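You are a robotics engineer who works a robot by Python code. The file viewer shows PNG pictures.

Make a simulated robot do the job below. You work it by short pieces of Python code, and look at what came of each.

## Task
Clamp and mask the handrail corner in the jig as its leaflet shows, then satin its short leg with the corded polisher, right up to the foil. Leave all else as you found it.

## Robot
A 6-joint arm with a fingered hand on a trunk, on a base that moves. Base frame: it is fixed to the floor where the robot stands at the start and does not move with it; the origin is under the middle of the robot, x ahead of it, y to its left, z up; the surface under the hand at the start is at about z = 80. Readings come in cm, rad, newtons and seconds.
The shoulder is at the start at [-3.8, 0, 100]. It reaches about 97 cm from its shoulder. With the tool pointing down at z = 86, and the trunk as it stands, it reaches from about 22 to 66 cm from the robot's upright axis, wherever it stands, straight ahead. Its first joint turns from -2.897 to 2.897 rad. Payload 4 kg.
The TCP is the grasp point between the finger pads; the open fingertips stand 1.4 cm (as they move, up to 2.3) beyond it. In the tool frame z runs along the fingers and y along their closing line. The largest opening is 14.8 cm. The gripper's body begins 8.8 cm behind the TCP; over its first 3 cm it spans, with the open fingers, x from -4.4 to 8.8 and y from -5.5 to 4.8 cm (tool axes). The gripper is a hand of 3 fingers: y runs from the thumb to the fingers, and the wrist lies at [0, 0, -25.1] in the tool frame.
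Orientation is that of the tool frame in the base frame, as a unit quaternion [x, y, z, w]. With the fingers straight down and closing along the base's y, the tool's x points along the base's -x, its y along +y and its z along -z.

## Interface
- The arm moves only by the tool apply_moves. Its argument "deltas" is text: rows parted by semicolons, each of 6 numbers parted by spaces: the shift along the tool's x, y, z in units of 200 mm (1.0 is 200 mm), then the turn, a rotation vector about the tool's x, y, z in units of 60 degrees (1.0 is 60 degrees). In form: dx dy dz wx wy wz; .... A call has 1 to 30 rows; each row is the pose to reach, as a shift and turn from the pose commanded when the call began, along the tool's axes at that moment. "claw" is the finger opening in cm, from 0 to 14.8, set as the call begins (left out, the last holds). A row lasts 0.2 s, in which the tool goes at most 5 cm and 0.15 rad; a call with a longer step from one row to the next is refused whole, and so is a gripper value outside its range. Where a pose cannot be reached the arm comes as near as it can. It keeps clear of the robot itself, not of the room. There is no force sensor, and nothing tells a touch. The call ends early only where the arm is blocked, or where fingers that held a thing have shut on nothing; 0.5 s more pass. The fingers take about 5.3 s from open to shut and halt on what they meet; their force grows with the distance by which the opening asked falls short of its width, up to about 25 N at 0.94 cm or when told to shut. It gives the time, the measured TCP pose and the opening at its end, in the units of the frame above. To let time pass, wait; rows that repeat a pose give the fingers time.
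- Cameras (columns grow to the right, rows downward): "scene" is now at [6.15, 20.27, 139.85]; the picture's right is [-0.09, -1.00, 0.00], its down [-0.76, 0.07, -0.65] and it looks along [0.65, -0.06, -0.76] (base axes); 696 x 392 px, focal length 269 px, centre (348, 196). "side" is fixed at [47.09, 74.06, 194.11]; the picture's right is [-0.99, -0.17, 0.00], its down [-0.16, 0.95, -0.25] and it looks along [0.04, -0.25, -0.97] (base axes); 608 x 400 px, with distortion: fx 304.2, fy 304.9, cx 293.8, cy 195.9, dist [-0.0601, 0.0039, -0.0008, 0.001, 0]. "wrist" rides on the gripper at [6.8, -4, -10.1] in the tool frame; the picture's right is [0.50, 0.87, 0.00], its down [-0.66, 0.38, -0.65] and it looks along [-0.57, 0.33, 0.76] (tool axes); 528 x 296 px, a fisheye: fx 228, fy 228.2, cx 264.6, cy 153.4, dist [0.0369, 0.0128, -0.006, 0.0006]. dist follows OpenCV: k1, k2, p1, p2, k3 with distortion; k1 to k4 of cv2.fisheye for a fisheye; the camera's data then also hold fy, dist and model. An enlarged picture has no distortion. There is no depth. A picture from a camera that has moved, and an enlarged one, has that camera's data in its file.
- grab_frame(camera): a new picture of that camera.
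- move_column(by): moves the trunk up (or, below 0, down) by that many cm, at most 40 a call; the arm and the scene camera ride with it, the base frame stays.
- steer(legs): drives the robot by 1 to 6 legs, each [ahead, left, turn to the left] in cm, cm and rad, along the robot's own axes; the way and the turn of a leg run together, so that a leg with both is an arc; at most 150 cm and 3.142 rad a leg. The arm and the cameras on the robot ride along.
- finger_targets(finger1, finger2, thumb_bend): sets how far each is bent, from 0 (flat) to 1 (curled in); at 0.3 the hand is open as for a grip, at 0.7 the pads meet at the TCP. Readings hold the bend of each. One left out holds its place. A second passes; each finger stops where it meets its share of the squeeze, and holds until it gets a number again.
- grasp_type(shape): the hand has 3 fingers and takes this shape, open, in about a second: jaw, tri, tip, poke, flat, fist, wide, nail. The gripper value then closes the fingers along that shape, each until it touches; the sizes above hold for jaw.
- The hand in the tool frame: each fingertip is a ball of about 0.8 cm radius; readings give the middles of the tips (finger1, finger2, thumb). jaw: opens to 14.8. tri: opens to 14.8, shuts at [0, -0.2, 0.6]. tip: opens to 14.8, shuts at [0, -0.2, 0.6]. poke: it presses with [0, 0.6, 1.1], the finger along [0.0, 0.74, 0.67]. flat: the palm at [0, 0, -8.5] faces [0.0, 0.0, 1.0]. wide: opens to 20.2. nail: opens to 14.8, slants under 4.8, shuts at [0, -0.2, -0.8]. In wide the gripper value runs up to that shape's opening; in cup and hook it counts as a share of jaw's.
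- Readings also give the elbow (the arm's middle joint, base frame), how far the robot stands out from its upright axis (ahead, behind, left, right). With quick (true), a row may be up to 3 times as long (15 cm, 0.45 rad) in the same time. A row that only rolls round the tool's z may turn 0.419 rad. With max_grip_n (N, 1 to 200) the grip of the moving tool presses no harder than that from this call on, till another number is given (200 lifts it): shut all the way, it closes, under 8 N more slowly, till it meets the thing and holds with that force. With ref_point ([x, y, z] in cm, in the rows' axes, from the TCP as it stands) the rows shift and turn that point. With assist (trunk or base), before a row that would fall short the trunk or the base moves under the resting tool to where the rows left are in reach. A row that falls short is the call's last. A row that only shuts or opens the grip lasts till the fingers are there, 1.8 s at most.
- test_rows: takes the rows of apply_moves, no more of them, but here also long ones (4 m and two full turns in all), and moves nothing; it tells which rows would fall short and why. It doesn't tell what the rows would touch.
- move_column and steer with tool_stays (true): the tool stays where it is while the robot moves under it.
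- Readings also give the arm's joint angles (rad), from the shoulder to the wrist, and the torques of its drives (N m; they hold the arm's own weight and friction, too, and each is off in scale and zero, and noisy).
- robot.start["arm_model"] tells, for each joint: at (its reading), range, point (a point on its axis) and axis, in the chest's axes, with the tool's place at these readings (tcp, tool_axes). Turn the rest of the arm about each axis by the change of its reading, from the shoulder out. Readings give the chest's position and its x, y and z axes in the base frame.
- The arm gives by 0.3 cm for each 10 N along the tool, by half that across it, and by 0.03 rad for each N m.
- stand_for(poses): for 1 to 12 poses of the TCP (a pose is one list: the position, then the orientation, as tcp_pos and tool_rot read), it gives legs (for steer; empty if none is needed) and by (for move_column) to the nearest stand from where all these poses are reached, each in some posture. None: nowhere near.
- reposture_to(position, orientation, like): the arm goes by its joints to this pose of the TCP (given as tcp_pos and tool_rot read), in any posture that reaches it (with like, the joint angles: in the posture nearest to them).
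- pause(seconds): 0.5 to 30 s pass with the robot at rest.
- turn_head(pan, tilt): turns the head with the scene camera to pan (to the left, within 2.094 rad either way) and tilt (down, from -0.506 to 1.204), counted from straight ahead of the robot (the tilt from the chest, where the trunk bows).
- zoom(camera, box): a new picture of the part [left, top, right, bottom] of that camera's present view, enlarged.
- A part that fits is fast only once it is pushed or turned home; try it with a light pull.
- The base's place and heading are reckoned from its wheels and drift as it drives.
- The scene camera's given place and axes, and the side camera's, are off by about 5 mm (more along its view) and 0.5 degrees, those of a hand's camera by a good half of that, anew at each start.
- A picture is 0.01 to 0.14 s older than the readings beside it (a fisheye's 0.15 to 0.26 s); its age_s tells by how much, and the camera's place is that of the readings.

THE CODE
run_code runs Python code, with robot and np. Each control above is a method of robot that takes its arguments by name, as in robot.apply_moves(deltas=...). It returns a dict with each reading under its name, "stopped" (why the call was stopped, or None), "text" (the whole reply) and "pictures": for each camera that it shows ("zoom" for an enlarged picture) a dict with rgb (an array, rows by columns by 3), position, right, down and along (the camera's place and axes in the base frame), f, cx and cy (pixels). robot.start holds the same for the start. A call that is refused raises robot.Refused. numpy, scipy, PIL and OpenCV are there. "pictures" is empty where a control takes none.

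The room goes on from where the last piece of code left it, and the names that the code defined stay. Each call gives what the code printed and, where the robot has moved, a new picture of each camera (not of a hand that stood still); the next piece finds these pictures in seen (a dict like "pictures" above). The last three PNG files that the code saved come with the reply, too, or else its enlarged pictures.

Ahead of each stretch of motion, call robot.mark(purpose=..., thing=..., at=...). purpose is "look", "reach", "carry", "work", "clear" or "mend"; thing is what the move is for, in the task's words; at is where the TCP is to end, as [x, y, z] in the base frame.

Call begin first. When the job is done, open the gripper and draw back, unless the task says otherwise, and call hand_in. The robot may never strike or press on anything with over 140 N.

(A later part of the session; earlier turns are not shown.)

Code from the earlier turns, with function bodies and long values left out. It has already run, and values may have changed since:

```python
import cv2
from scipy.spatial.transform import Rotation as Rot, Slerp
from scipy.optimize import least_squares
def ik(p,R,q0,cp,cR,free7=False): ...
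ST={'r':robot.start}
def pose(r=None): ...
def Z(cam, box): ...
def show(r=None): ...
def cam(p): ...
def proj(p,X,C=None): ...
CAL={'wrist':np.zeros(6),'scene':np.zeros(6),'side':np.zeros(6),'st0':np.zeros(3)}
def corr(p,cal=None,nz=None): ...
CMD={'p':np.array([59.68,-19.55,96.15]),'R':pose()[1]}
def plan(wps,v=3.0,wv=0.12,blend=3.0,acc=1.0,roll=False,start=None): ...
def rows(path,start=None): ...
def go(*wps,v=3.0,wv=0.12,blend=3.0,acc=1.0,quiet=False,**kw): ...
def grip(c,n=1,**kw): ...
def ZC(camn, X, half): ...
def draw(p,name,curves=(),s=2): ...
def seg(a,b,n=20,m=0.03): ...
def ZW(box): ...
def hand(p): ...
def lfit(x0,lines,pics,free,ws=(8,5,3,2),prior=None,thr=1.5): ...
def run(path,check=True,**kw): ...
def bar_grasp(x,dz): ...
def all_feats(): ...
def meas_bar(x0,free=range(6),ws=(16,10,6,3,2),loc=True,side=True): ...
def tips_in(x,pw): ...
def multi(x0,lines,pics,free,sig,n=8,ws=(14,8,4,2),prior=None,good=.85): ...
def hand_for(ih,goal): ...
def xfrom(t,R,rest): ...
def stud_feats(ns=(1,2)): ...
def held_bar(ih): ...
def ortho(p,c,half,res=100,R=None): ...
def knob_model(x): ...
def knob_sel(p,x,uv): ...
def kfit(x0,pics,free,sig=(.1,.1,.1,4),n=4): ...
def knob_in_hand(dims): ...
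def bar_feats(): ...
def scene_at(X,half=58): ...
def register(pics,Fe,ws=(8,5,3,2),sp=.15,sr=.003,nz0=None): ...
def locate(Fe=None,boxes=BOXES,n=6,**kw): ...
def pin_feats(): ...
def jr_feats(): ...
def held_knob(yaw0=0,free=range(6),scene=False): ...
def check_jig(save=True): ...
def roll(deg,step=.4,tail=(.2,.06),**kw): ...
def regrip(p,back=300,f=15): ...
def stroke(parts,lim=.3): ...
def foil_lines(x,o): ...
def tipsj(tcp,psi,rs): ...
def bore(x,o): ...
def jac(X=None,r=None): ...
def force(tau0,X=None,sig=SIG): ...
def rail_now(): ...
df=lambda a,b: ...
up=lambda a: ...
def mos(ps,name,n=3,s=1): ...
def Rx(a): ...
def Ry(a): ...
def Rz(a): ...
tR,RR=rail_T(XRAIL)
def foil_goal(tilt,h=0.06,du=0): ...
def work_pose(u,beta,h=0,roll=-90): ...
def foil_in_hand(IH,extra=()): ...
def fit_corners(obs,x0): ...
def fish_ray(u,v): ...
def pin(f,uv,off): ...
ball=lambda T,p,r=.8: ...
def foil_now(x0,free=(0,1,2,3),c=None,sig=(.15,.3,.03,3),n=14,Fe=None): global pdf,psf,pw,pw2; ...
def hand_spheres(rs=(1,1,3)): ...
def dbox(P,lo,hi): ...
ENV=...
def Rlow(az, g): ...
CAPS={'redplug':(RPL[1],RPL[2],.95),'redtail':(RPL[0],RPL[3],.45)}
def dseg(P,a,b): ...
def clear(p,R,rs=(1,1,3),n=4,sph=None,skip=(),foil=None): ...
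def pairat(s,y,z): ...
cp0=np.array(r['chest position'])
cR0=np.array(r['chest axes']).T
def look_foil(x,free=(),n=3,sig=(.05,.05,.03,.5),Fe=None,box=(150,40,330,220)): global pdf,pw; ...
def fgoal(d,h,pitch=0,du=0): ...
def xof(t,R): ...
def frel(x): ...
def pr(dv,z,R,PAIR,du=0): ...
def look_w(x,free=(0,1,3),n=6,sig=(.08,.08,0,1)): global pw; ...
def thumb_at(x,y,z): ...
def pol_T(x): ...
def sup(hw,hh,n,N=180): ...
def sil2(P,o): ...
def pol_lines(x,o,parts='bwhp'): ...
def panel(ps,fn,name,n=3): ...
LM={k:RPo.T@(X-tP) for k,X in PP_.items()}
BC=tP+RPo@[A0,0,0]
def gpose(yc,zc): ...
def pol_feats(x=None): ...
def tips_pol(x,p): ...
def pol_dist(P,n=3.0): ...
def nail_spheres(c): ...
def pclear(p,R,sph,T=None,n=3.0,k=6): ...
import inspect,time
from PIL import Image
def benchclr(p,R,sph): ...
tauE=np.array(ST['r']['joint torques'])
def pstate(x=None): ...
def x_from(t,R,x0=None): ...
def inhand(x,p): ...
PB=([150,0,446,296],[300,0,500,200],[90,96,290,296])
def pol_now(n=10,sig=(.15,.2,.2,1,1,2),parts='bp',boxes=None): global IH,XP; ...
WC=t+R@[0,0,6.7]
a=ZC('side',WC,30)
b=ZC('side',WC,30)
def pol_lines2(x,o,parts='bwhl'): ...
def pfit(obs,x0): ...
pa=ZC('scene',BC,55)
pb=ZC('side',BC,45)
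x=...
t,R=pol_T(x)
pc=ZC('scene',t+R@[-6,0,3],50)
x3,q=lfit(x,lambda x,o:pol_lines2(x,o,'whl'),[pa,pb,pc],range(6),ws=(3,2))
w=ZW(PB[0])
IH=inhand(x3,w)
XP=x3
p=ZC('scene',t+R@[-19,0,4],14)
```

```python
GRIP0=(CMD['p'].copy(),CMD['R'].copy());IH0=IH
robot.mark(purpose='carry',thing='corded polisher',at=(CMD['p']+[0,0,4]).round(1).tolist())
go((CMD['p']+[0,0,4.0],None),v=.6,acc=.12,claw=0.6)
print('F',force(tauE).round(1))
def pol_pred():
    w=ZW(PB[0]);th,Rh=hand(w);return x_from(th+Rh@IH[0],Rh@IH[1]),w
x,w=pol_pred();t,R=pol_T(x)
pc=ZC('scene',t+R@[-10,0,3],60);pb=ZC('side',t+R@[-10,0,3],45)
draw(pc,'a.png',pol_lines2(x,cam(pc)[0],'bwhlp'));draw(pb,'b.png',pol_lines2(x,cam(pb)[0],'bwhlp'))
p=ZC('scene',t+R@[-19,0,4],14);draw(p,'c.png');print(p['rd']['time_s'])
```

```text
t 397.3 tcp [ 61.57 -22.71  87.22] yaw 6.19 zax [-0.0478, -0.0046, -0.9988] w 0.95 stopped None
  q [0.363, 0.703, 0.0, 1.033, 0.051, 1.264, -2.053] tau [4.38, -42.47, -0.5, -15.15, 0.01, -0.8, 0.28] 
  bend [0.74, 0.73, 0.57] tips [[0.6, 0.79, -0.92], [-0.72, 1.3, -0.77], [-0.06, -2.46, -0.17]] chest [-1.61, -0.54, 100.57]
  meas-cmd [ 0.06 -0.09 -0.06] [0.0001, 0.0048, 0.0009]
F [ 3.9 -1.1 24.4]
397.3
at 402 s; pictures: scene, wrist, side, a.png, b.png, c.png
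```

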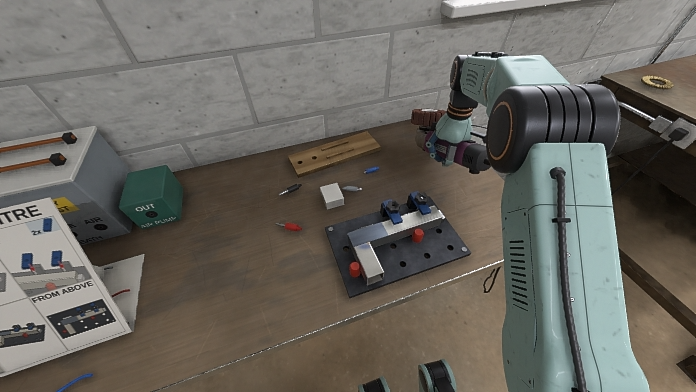

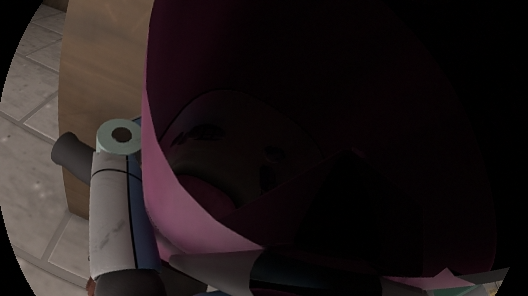

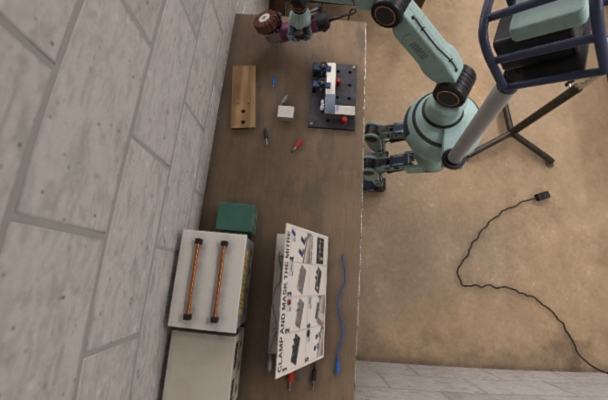

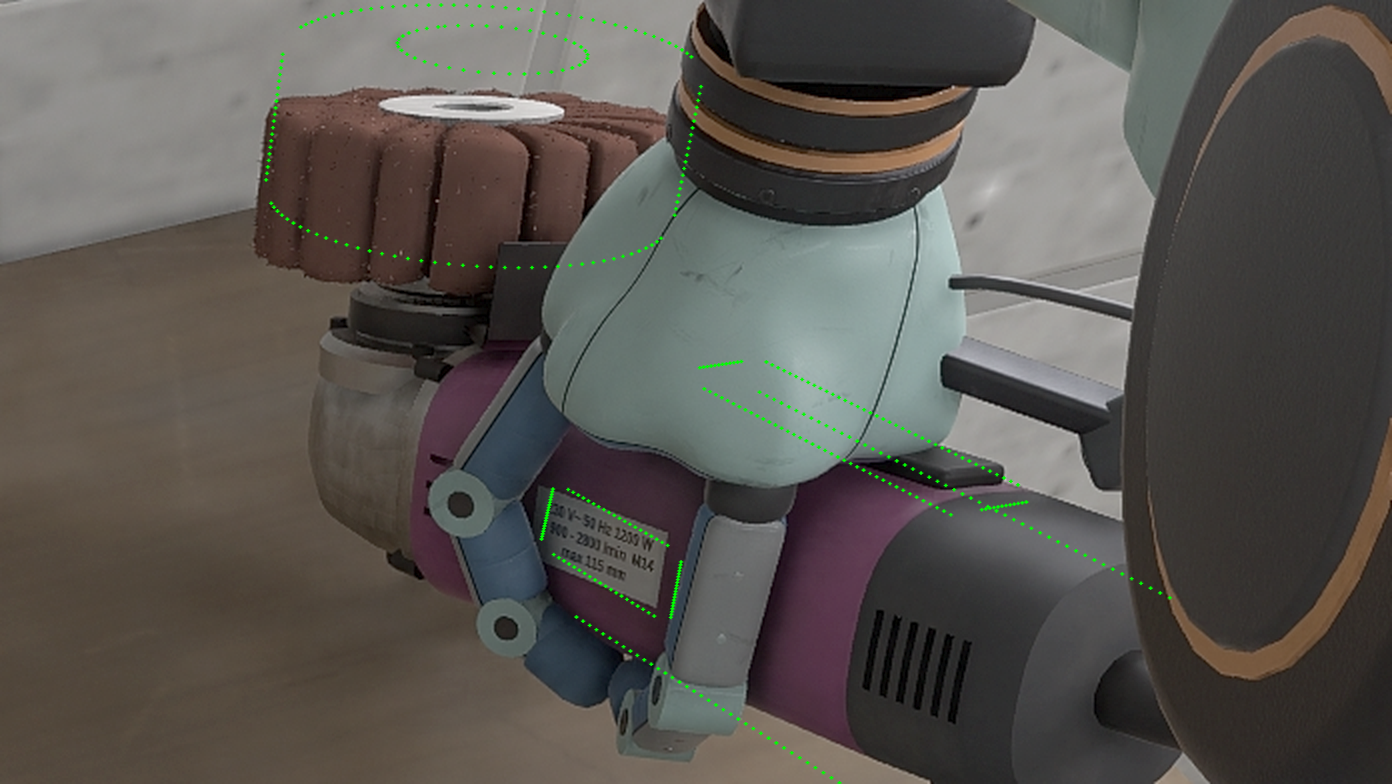

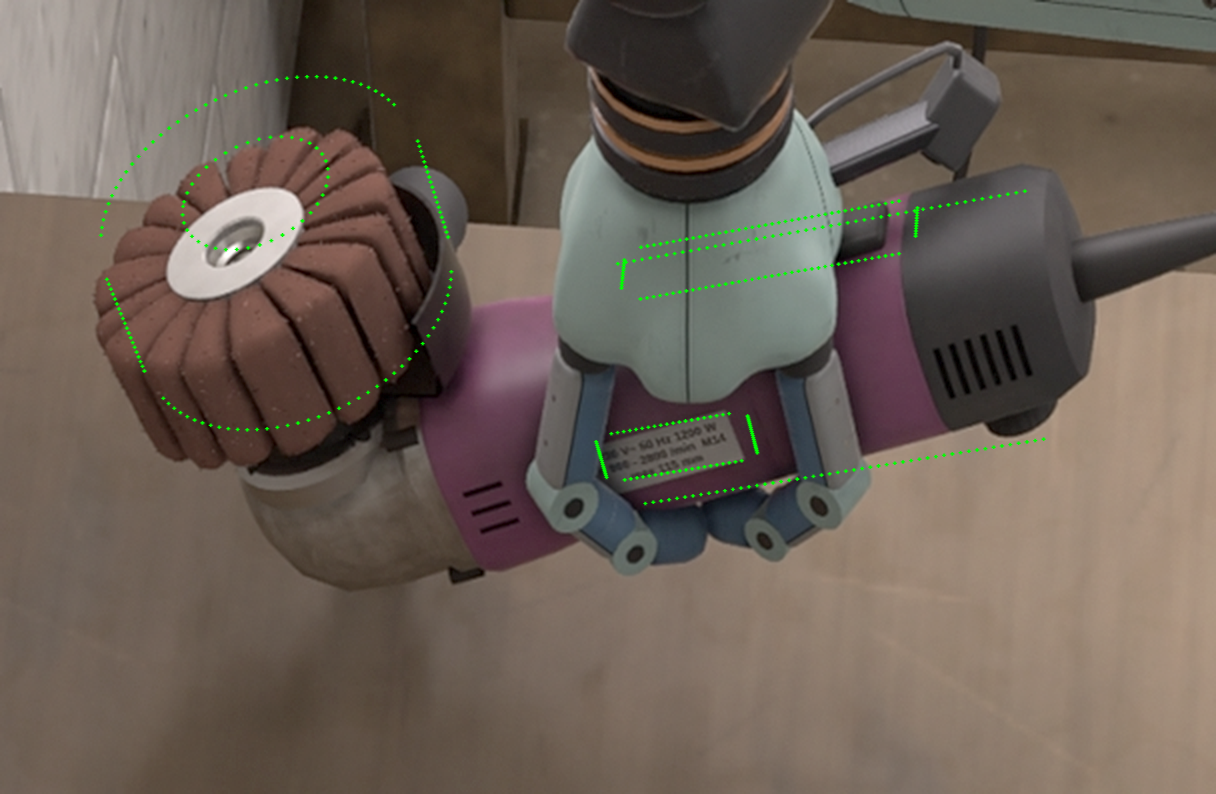

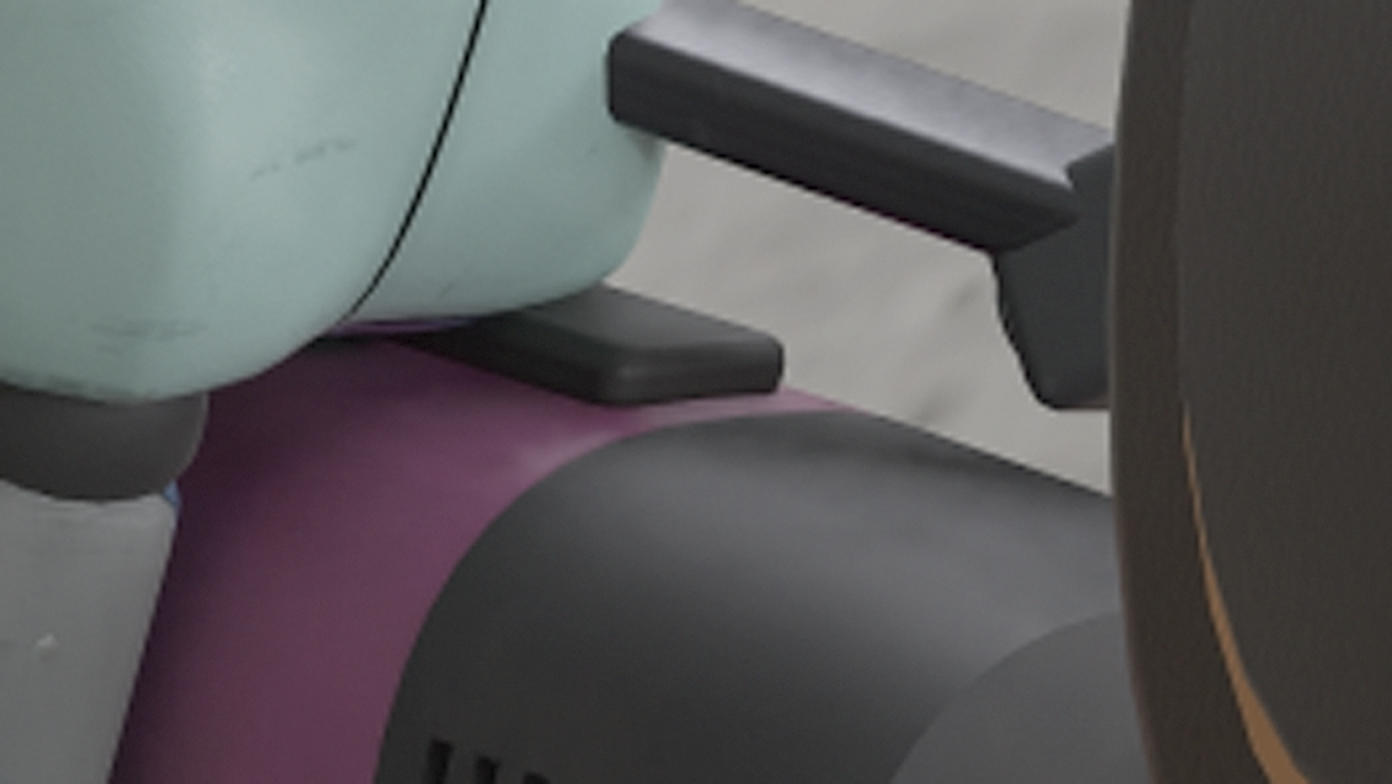

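```python
x=pfit([(pc,'lTF',(541,486)),(pc,'lTR',(668,533)),(pc,'lBR',(656,607)),(pb,'lTR',(727,409)),(pb,'lBR',(741,453)),(pb,'hub',(236,243)),(pc,'hub',(472,108))],x);print(x[:6]);inhand(x,w)
t,R=pol_T(x)
pc2=ZC('scene',t+R@[-10,0,3],60);pb2=ZC('side',t+R@[-10,0,3],45);pb3=ZC('side',t+R@[-10,0,3],45);w=ZW(PB[0]);print([p['rd']['time_s'] for p in (pc2,pb2,pb3,w)])
x3,q=lfit(x,lambda x,o:pol_lines2(x,o,'whl'),[pc2,pb2],range(6),ws=(4,3,2));print(x3[:6],q)
IH=inhand(x3,w);XP=x3;tips_pol(XP,w);print(w['rd']['fingertips'],w['rd']['joint torques'])
draw(pc2,'a.png',pol_lines2(XP,cam(pc2)[0],'bwhl'));draw(pb2,'b.png',pol_lines2(XP,cam(pb2)[0],'bwhl'));draw(pb3,'c.png')
```

```text
res 1.63
[ 73.46 -22.43  86.69   7.38  22.2    9.98]
BC in tool [-1.32 -1.24 -3.76] paddle front [-3.13 -1.9  -7.37] paddle a=-15 [ 0.83 -1.98 -8.76] a [-0.943, 0.02, 0.331] s [-0.33, -0.165, -0.929]
[397.3, 397.3, 397.3, 397.3]
[ 73.37 -22.35  86.63   7.54  22.48  10.6 ] (437, 0.45)
BC in tool [-1.26 -1.17 -3.76] paddle front [-3.09 -1.87 -7.35] paddle a=-15 [ 0.86 -1.97 -8.77] a [-0.942, 0.022, 0.336] s [-0.335, -0.175, -0.926]
tips in polisher [[-12.05, 1.37, -3.6], [-10.75, 1.9, -3.39], [-11.25, -1.93, -3.5]] palm [-14.05   1.92   3.76] tip z [88.2  87.99 87.42]
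[[0.6, 0.79, -0.92], [-0.72, 1.3, -0.77], [-0.06, -2.46, -0.17]] [4.38, -42.47, -0.5, -15.15, 0.01, -0.8, 0.28]
at 408 s; pictures: a.png, b.png, c.png
```

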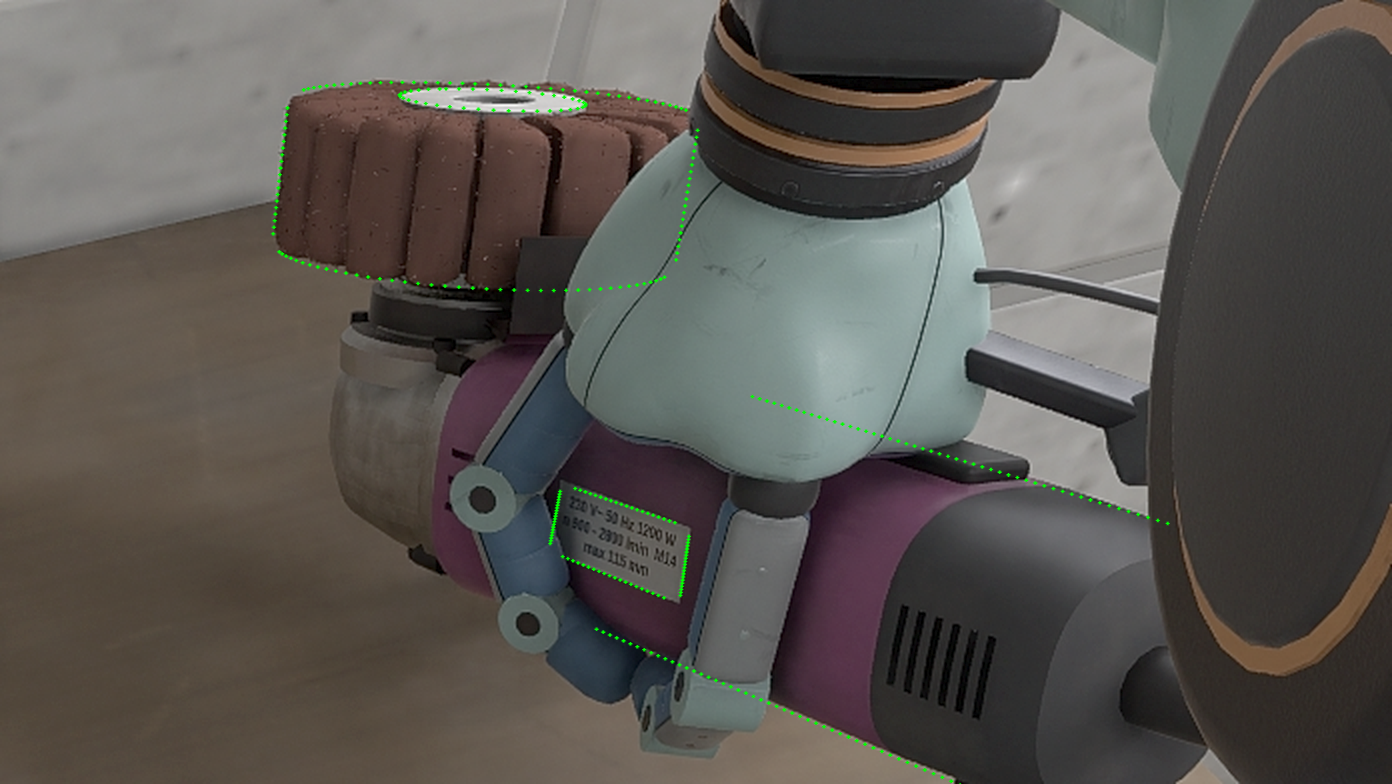

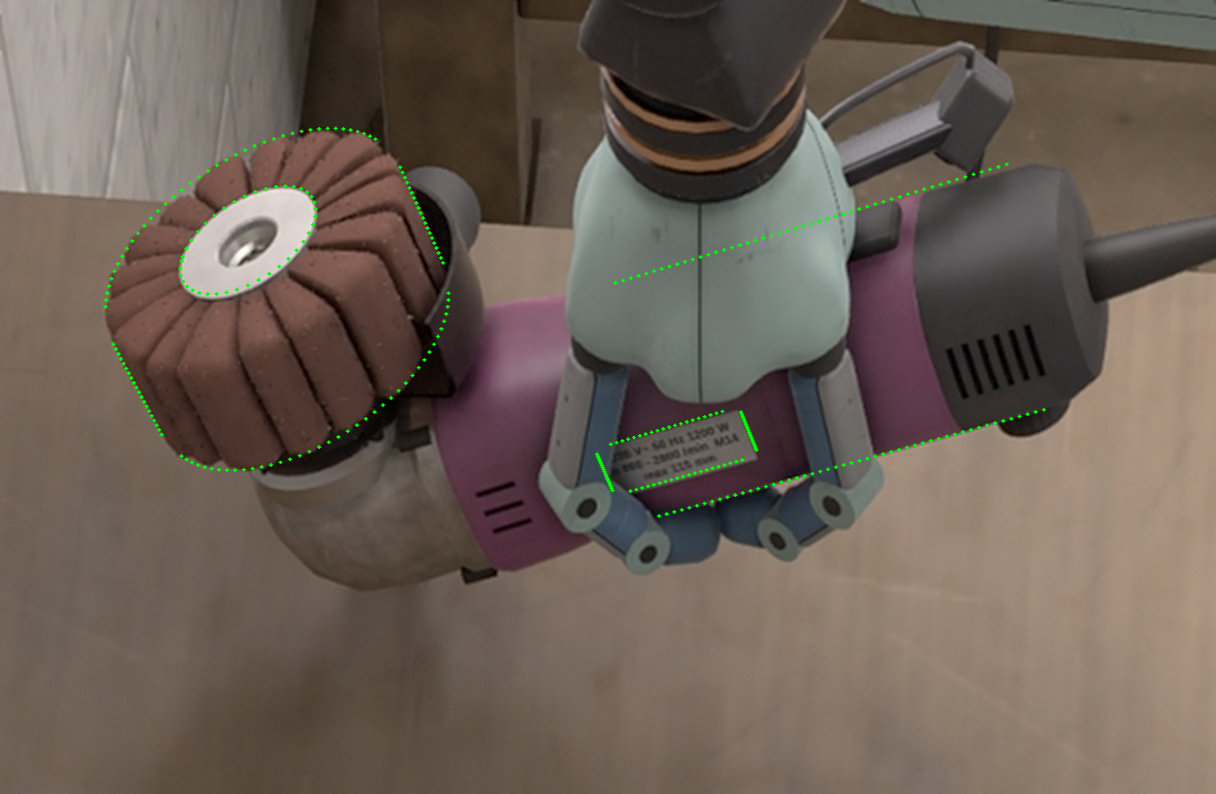

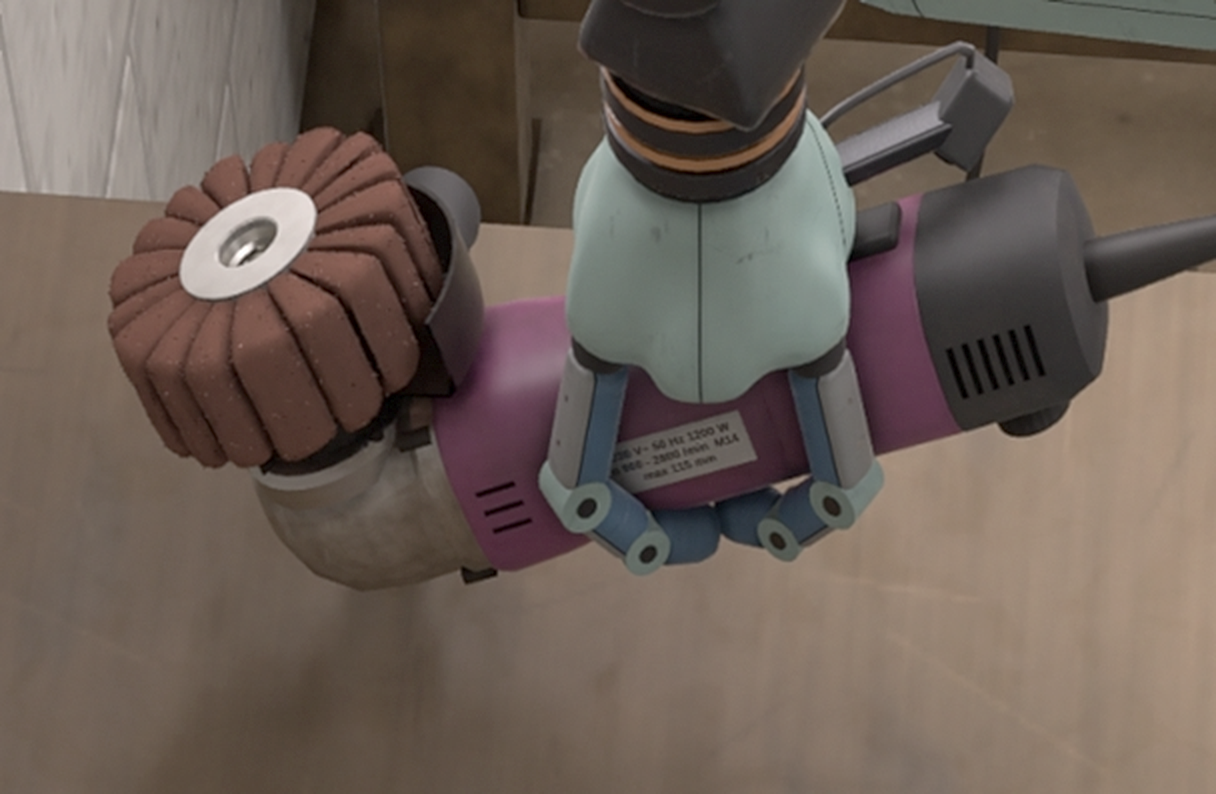

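```python
am=robot.start['arm_model']; print([j['range'] for j in am['joints']] if 'joints' in am else am)
print(tR,RR.round(3),ENV,CAPS)
def wpol(u,beta,h=0,y=-2,roll=0,yaw=0):
    R=RR@Rz(yaw)@Rx(roll)@Ry(beta)@Rx(-90);c=tR+RR@np.array([u,y,4+5.26+h]);return c-R@[0,0,6.68],R
qn=np.array(ST['r']['joint angles'])
for beta in (20,30,40):
  for u in (-12.5,-4):
    p,R=hand_for(IH,wpol(u,beta));print(beta,u,p.round(1),'z',R[:,2].round(2),'wrist',(p-25.1*R[:,2]).round(1),clear(p,R,sph=nail_spheres(4.78),n=3))
    for d in ((0,0,0),(-15,0,0),(-25,0,0),(-20,15,0)):
        print('    ',d,ik(p,R,np.array([.9,0,0,2.0,-1.5,1.5,-1.]),cp0+d,cR0))
```

```text
{'at': [0.37664, 0.20001, 0.0, 1.65038, 0.08081, 1.10846, -1.97676], 'range': [[-2.86234, 2.86234], [-1.46608, 2.05949], [0.0, 0.0], [0.03491, 2.56563], [-2.86234, 2.86234], [-2.00713, 2.00713], [-3.00197, 3.00197]], 'point': [[3.0, 0.0, -16.75], [3.0, 0.0, 0.0], [5.08, -0.82, 11.01], [13.38, -4.11, 35.94], [24.24, -8.4, 36.54], [45.25, -16.71, 30.06], [46.62, -16.71, 23.19]], 'axis': [[0.0, 0.0, -1.0], [0.3678, 0.9299, 0.0], [0.0, 0.0, 0.0], [0.3678, 0.9299, 0.0], [0.8938, -0.3535, -0.276], [0.3873, 0.9187, 0.0776], [0.1963, 0.0, -0.9805]], 'slides': [False, False, False, False, False, False, False], 'tcp': [50.17, -16.71, 5.48], 'tool_axes': [[-0.9805, 0.0001, -0.1963], [0.0001, 1.0, 0.0001], [0.1963, 0.0, -0.9805]]}
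[45.82 10.53 81.25] [[ 0.99 -0.11  0.  ]
 [ 0.11  0.99  0.  ]
 [ 0.    0.    1.  ]] {'bench': ((-13, -34, -6), (48, 200, -1.22)), 'plate': ((-8.2, -10.5, -1.3), (11.26, 21.05, 0.0)), 'bolt': ((8.9, 18.9, 0), (10.4, 20.4, 0.5)), 'long': ((1.0, -7.5, 0), (5.4, 16.8, 4)), 'short': ((-7.2, 12.5, 0), (5, 16.8, 4)), 'pinL2': ((-4.5, 16.6, 0), (-1.95, 19.1, 3)), 'pinb1': ((-1.25, -1.25, 0), (1.25, 1.25, 3)), 'fence': ((5.3, 9.5, 0), (6.5, 14.5, 2.2)), 'bar1': ((3.2, 2.7, 0), (10.6, 5.4, 5)), 'bar2': ((3.2, -5.3, 0), (10.6, -2.7, 5)), 'knob1': ((5.1, 2.2, 5), (8.7, 5.8, 7)), 'knob2': ((5.1, -5.8, 5), (8.7, -2.2, 7)), 'block': ((17.5, 13.5, -1.3), (24.1, 18.6, 1.8))} {'redplug': (array([53.67, 22.59, 80.9 ]), array([55.15, 25.42, 80.9 ]), 0.95), 'redtail': (array([53.12, 21.29, 80.9 ]), array([55.92, 26.84, 80.9 ]), 0.45)}
20 -12.5 [24.2 -4.7 93.9] z [ 0.47 -0.88  0.05] wrist [12.3 17.4 92.7] [(8.28, 'bench', 'f21'), (9.07, 'short', 'f21'), (9.87, 'plate', 'f21')]
     (0, 0, 0) (array([-0.92,  0.61,  0.  ,  2.57, -1.04,  1.71, -0.15]), np.float64(4.589904103422564))
     (-15, 0, 0) (array([-0.58,  0.5 ,  0.  ,  2.43, -1.5 ,  1.73, -0.4 ]), np.float64(2.1643511219782784e-14))
     (-25, 0, 0) (array([-0.45,  0.56,  0.  ,  2.15, -1.65,  1.69, -0.62]), np.float64(2.3023696003011016e-14))
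     (-20, 15, 0) (array([-0.09,  0.47,  0.  ,  2.44, -1.98,  1.62, -0.41]), np.float64(3.681391421797415e-13))
20 -4 [32.6 -3.8 93.9] z [ 0.47 -0.88  0.05] wrist [20.7 18.3 92.7] [(3.74, 'short', 'f22'), (6.58, 'plate', 'f21'), (7.8, 'bench', 'f21')]
     (0, 0, 0) (array([-0.74,  0.51,  0.  ,  2.56, -1.32,  1.73, -0.26]), np.float64(3.424452384540707e-14))
     (-15, 0, 0) (array([-0.49,  0.55,  0.  ,  2.18, -1.62,  1.7 , -0.6 ]), np.float64(6.694395206888809e-14))
     (-25, 0, 0) (array([-0.39,  0.65,  0.  ,  1.87, -1.72,  1.64, -0.81]), np.float64(3.136041754716994e-14))
     (-20, 15, 0) (array([-0.09,  0.53,  0.  ,  2.17, -1.98,  1.54, -0.6 ]), np.float64(4.6037848597253535e-14))
30 -12.5 [24.9 -4.6 95.7] z [ 0.48 -0.88 -0.02] wrist [13.  17.4 96.2] [(9.79, 'bench', 'f21'), (9.85, 'short', 'f21'), (11.1, 'plate', 'f21')]
     (0, 0, 0) (array([-0.92,  0.45,  0.  ,  2.57, -1.06,  1.71, -0.46]), np.float64(4.932468878618945))
     (-15, 0, 0) (array([-0.58,  0.39,  0.  ,  2.43, -1.51,  1.67, -0.68]), np.float64(3.970180031780337e-14))
     (-25, 0, 0) (array([-0.45,  0.47,  0.  ,  2.15, -1.64,  1.62, -0.87]), np.float64(1.9264241330453964e-14))
     (-20, 15, 0) (array([-0.09,  0.36,  0.  ,  2.44, -1.97,  1.51, -0.67]), np.float64(1.813446003993213e-14))
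30 -4 [33.4 -3.7 95.7] z [ 0.48 -0.88 -0.02] wrist [21.4 18.4 96.2] [(4.99, 'short', 'f21'), (8.1, 'plate', 'f21'), (8.98, 'pinL2', 'f21')]
     (0, 0, 0) (array([-0.74,  0.38,  0.  ,  2.56, -1.34,  1.69, -0.55]), np.float64(2.351020010781916e-10))
     (-15, 0, 0) (array([-0.49,  0.47,  0.  ,  2.18, -1.61,  1.64, -0.85]), np.float64(1.6593594622595938e-14))
     (-25, 0, 0) (array([-0.39,  0.58,  0.  ,  1.86, -1.69,  1.57, -1.05]), np.float64(2.69278034652382e-14))
     (-20, 15, 0) (array([-0.09,  0.45,  0.  ,  2.16, -1.95,  1.44, -0.84]), np.float64(4.222289292446981e-12))
40 -12.5 [26.  -4.5 97.4] z [ 0.47 -0.88 -0.08] wrist [14.3 17.6 99.5] [(10.58, 'short', 'f21'), (11.24, 'bench', 'f21'), (12.24, 'plate', 'f21')]
     (0, 0, 0) (array([-0.9 ,  0.29,  0.  ,  2.57, -1.09,  1.7 , -0.77]), np.float64(4.498098603961932))
     (-15, 0, 0) (array([-0.58,  0.3 ,  0.  ,  2.4 , -1.5 ,  1.61, -0.96]), np.float64(1.2784220761358998e-11))
     (-25, 0, 0) (array([-0.45,  0.41,  0.  ,  2.11, -1.61,  1.55, -1.14]), np.float64(1.9905756150909547e-14))
     (-20, 15, 0) (array([-0.09,  0.27,  0.  ,  2.4 , -1.94,  1.4 , -0.95]), np.float64(1.6724875849970212e-10))
40 -4 [34.4 -3.6 97.4] z [ 0.47 -0.88 -0.08] wrist [22.7 18.5 99.5] [(6.33, 'short', 'f21'), (9.63, 'plate', 'f21'), (9.87, 'long', 'f21')]
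     (0, 0, 0) (array([-0.73,  0.27,  0.  ,  2.54, -1.35,  1.66, -0.84]), np.float64(1.0872602044772024e-14))
     (-15, 0, 0) (array([-0.48,  0.4 ,  0.  ,  2.15, -1.58,  1.57, -1.11]), np.float64(3.0170564650960994e-14))
     (-25, 0, 0) (array([-0.39,  0.53,  0.  ,  1.82, -1.65,  1.51, -1.3 ]), np.float64(2.2068436562689112e-14))
     (-20, 15, 0) (array([-0.1 ,  0.38,  0.  ,  2.13, -1.9 ,  1.35, -1.11]), np.float64(1.7050269493640742e-13))
at 408 s; pictures: none, as the robot has not moved
```

```python
p=Z('side',[340,20,608,400]);p['C']=corr(p,CAL)
G=[]
for x in range(-120,41,20): G.append(seg(np.array([x,-80,0.]),np.array([x,100,0.]),91))
for y in range(-80,101,20): G.append(seg(np.array([-120,y,0.]),np.array([40,y,0.]),81))
draw(p,'a.png',G);im=np.array(Image.open('a.png'))
for x in range(-120,41,40):
    for y in range(-80,101,40):
        u,v=proj(p,np.array([[x,y,0.]]))[0]*2;cv2.putText(im,'%d,%d'%(x,y),(int(u),int(v)),0,.5,(0,0,255),1,cv2.LINE_AA)
Image.fromarray(im).save('a.png')
```

```text
at 410 s; pictures: a.png
```

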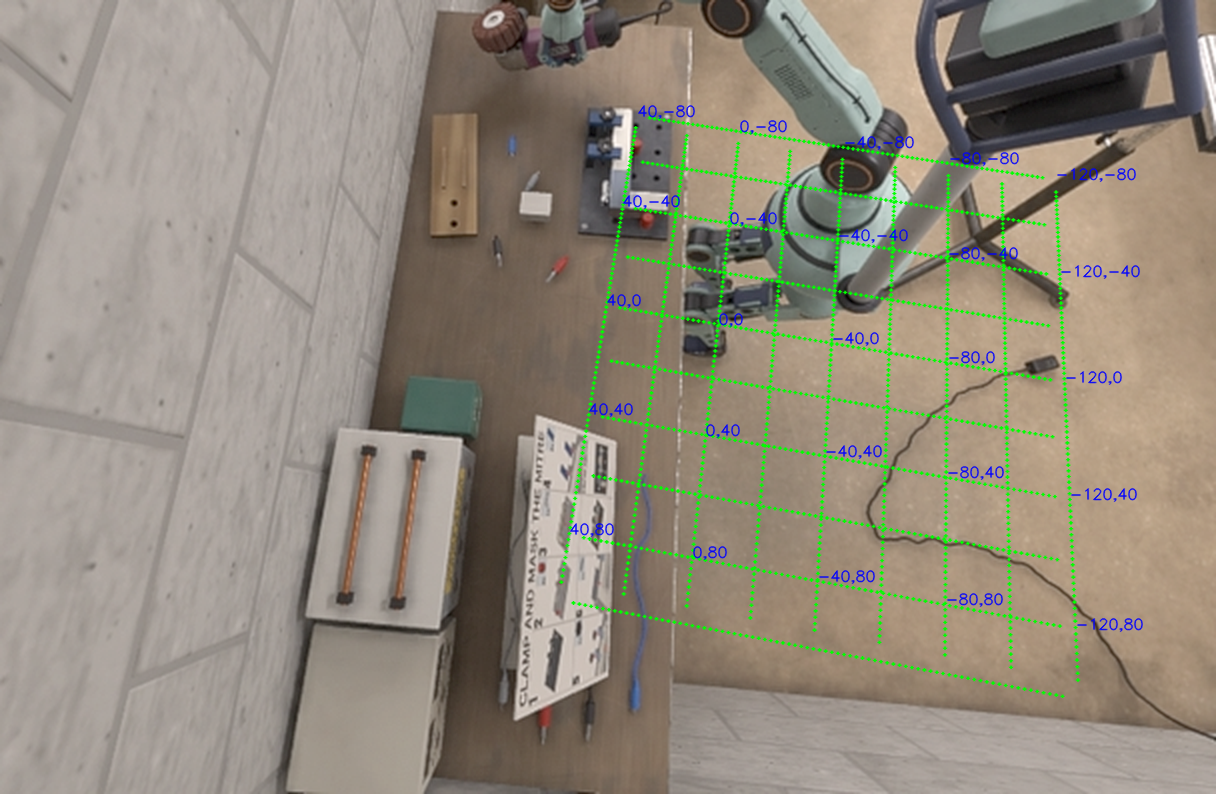

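```python
def pol_sph():
    o=[]
    for a in np.arange(-22,.1,2): o.append(('pbody',[a,0,0],3.6))
    for a in (-26,-28,-30): o.append(('sleeve',[a,0,0],1))
    for n in np.arange(4,13.1,1.5): o.append(('handle',[-.7,-n,0],1.9))
    for th in np.radians(np.arange(0,360,5)):
        for s in (4.9,6.68,8.45): o.append(('wheel',[4.96*np.cos(th),4.96*np.sin(th),s],.3))
    for th in np.radians(np.arange(155,316,10)):
        for s in (3.8,6.2): o.append(('guard',[6.15*np.cos(th),6.15*np.sin(th),s],.15))
    o.append(('lock',[-3,0,-3.3],.8));o.append(('dial',[-22.5,0,-3.2],1.2))
    return [a[0] for a in o],np.array([a[1] for a in o],float),np.array([a[2] for a in o])
PS=pol_sph()
DB=np.array([-22,24,0.])
ph,Rh=hand_for(IH,wpol(-11,22,h=7))
wps=[(CMD['p']+[-1,-.5,5],None),(ph-DB,Rh)]
path=plan(wps,v=1.5,wv=.075,blend=4,acc=.3);print(len(path),ph-DB)
q=qn
for p,R in path[::3]+[path[-1]]:
    q,e=ik(p,R,q,cp0,cR0);t,Rp=p+R@IH[0],R@IH[1]
    print(p.round(1),q,round(e,3),'pitch %.1f'%np.degrees(np.arcsin(-Rp[2,0])),clear(t,Rp,sph=PS,n=2))
for k in np.linspace(0,1,6):
    p=ph-DB*(1-k);print(clear(p+Rh@IH[0],Rh@IH[1],sph=PS,n=2),clear(p,Rh,sph=nail_spheres(4.78),n=1))
print(robot.test_rows(deltas=rows(path[1::2]+[path[-1]]))['text'][:200])
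```

```text
32 [ 47.79 -28.54 101.28]
[ 61.5 -22.6  87.4] [ 0.37  0.7   0.    1.03  0.05  1.26 -2.05] 0.0 pitch 22.1 [(2.99, 'bench', 'handle'), (11.15, 'plate', 'pbody')]
[ 61.  -22.9  89.6] [ 0.37  0.67  0.    1.03  0.05  1.3  -2.06] 0.0 pitch 22.1 [(5.15, 'bench', 'handle'), (12.27, 'knob2', 'pbody')]
[ 59.9 -23.4  92.6] [ 0.36  0.59  0.    1.09 -0.02  1.28 -2.06] 0.0 pitch 22.2 [(8.49, 'bench', 'pbody'), (13.68, 'knob2', 'pbody')]
[ 58.3 -24.1  93.8] [ 0.31  0.47  0.    1.3  -0.23  1.11 -1.98] 0.0 pitch 22.2 [(9.78, 'bench', 'pbody'), (13.73, 'knob2', 'pbody')]
[ 56.7 -24.7  95. ] [ 0.25  0.37  0.    1.5  -0.5   0.96 -1.84] 0.0 pitch 22.3 [(10.82, 'bench', 'pbody'), (13.61, 'knob2', 'pbody')]
[ 55.1 -25.4  96.1] [ 0.19  0.29  0.    1.68 -0.83  0.88 -1.62] 0.0 pitch 22.3 [(11.67, 'bench', 'pbody'), (13.4, 'knob2', 'pbody')]
[ 53.5 -26.1  97.3] [ 0.15  0.23  0.    1.85 -1.19  0.86 -1.35] 0.0 pitch 22.3 [(12.37, 'bench', 'pbody'), (13.15, 'knob2', 'pbody')]
[ 51.8 -26.8  98.4] [ 0.12  0.21  0.    2.02 -1.54  0.93 -1.09] 0.0 pitch 22.3 [(11.85, 'knob2', 'wheel'), (12.32, 'bar2', 'wheel')]
[ 50.2 -27.5  99.6] [ 0.12  0.21  0.    2.16 -1.85  1.06 -0.87] 0.0 pitch 22.2 [(9.71, 'knob2', 'wheel'), (10.44, 'bar2', 'wheel')]
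[ 48.7 -28.2 100.7] [ 0.15  0.24  0.    2.28 -2.09  1.25 -0.71] 0.0 pitch 22.1 [(7.34, 'knob2', 'wheel'), (8.38, 'bar2', 'wheel')]
[ 47.8 -28.5 101.2] [ 0.17  0.27  0.    2.34 -2.2   1.36 -0.65] 0.0 pitch 22.0 [(6.51, 'knob2', 'wheel'), (7.72, 'bar2', 'wheel')]
[ 47.8 -28.5 101.3] [ 0.18  0.27  0.    2.34 -2.21  1.37 -0.65] 0.0 pitch 22.0 [(6.46, 'knob2', 'wheel'), (7.69, 'bar2', 'wheel')]
[(6.46, 'knob2', 'wheel'), (7.69, 'bar2', 'wheel')] [(10.29, 'knob2', 'palm')]
[(4.07, 'knob2', 'wheel'), (6.0, 'bar2', 'wheel')] [(9.45, 'knob2', 'f21')]
[(4.0, 'knob2', 'wheel'), (4.23, 'knob1', 'wheel')] [(10.12, 'knob2', 'f21')]
[(4.51, 'knob1', 'wheel'), (6.07, 'bar1', 'wheel')] [(12.05, 'pinb1', 'f21')]
[(6.64, 'knob1', 'wheel'), (7.12, 'short', 'wheel')] [(13.17, 'short', 'f21')]
[(7.0, 'short', 'wheel'), (8.09, 'pinL2', 'wheel')] [(12.51, 'short', 'f21')]
every row is in reach
fingertips at the last pose, as now bent (base frame): [[46.7, -28.2, 100.8], [47.6, -27.8, 99.8], [48.5, -27.8, 103.6]]
at 412 s; pictures: scene, wrist, side
```

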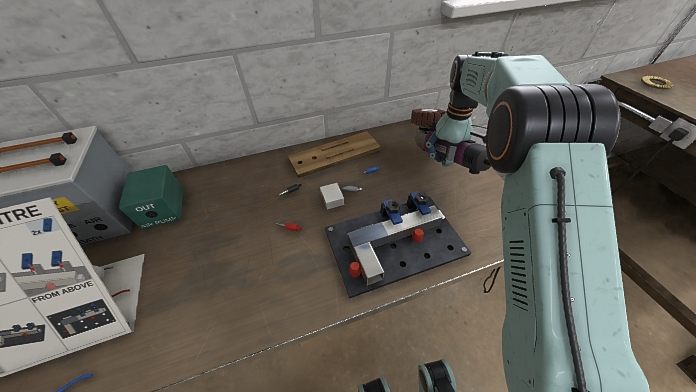

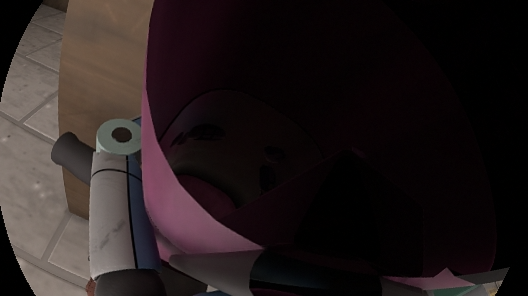

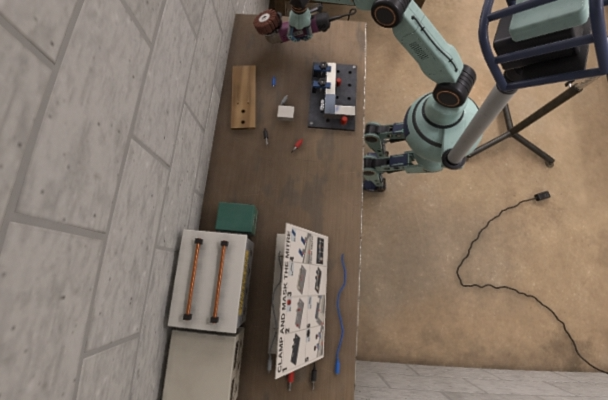

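```python
LIFT=(CMD['p'].copy(),CMD['R'].copy());IHv=IH
ph,Rh=hand_for(IH,wpol(-11,22,h=8.5))
robot.mark(purpose='carry',thing='corded polisher',at=(ph-DB).round(1).tolist())
path=plan([(CMD['p']+[-1,-.5,5],None),(ph-DB,Rh)],v=1.6,wv=.082,blend=4,acc=.33);print(len(path))
run(path);show();print(pose()[0]-CMD['p'],Rot.from_matrix(pose()[1]@CMD['R'].T).as_rotvec().round(4).tolist())
x,w=pol_pred();t,R=pol_T(x)
pc=ZC('scene',t+R@[-10,-2,3],75);pb=ZC('side',t+R@[-10,-2,3],55);pb3=ZC('side',t+R@[-10,-2,3],55)
draw(pc,'a.png',pol_lines2(x,cam(pc)[0],'bwh'));draw(pb,'b.png',pol_lines2(x,cam(pb)[0],'bwh'));draw(pb3,'c.png')
```

```text
30
t 419.4 tcp [ 47.92 -28.56 102.92] yaw -231.10 zax [0.4742, -0.8766, 0.0814] w 0.81 stopped None
  q [0.175, 0.258, 0.0, 2.337, -2.22, 1.41, -0.67] tau [3.22, -28.17, -0.41, -11.56, -1.2, 5.54, 1.58] 
  bend [0.75, 0.71, 0.6] tips [[0.5, 0.43, -0.76], [-0.45, 2.26, -0.87], [0.05, -1.87, -0.54]] chest [-1.64, -0.53, 100.57]
[ 0.13 -0.02  0.14] [-0.0495, -0.009, -0.0002]
at 424 s; pictures: scene, wrist, side, a.png, b.png, c.png
```

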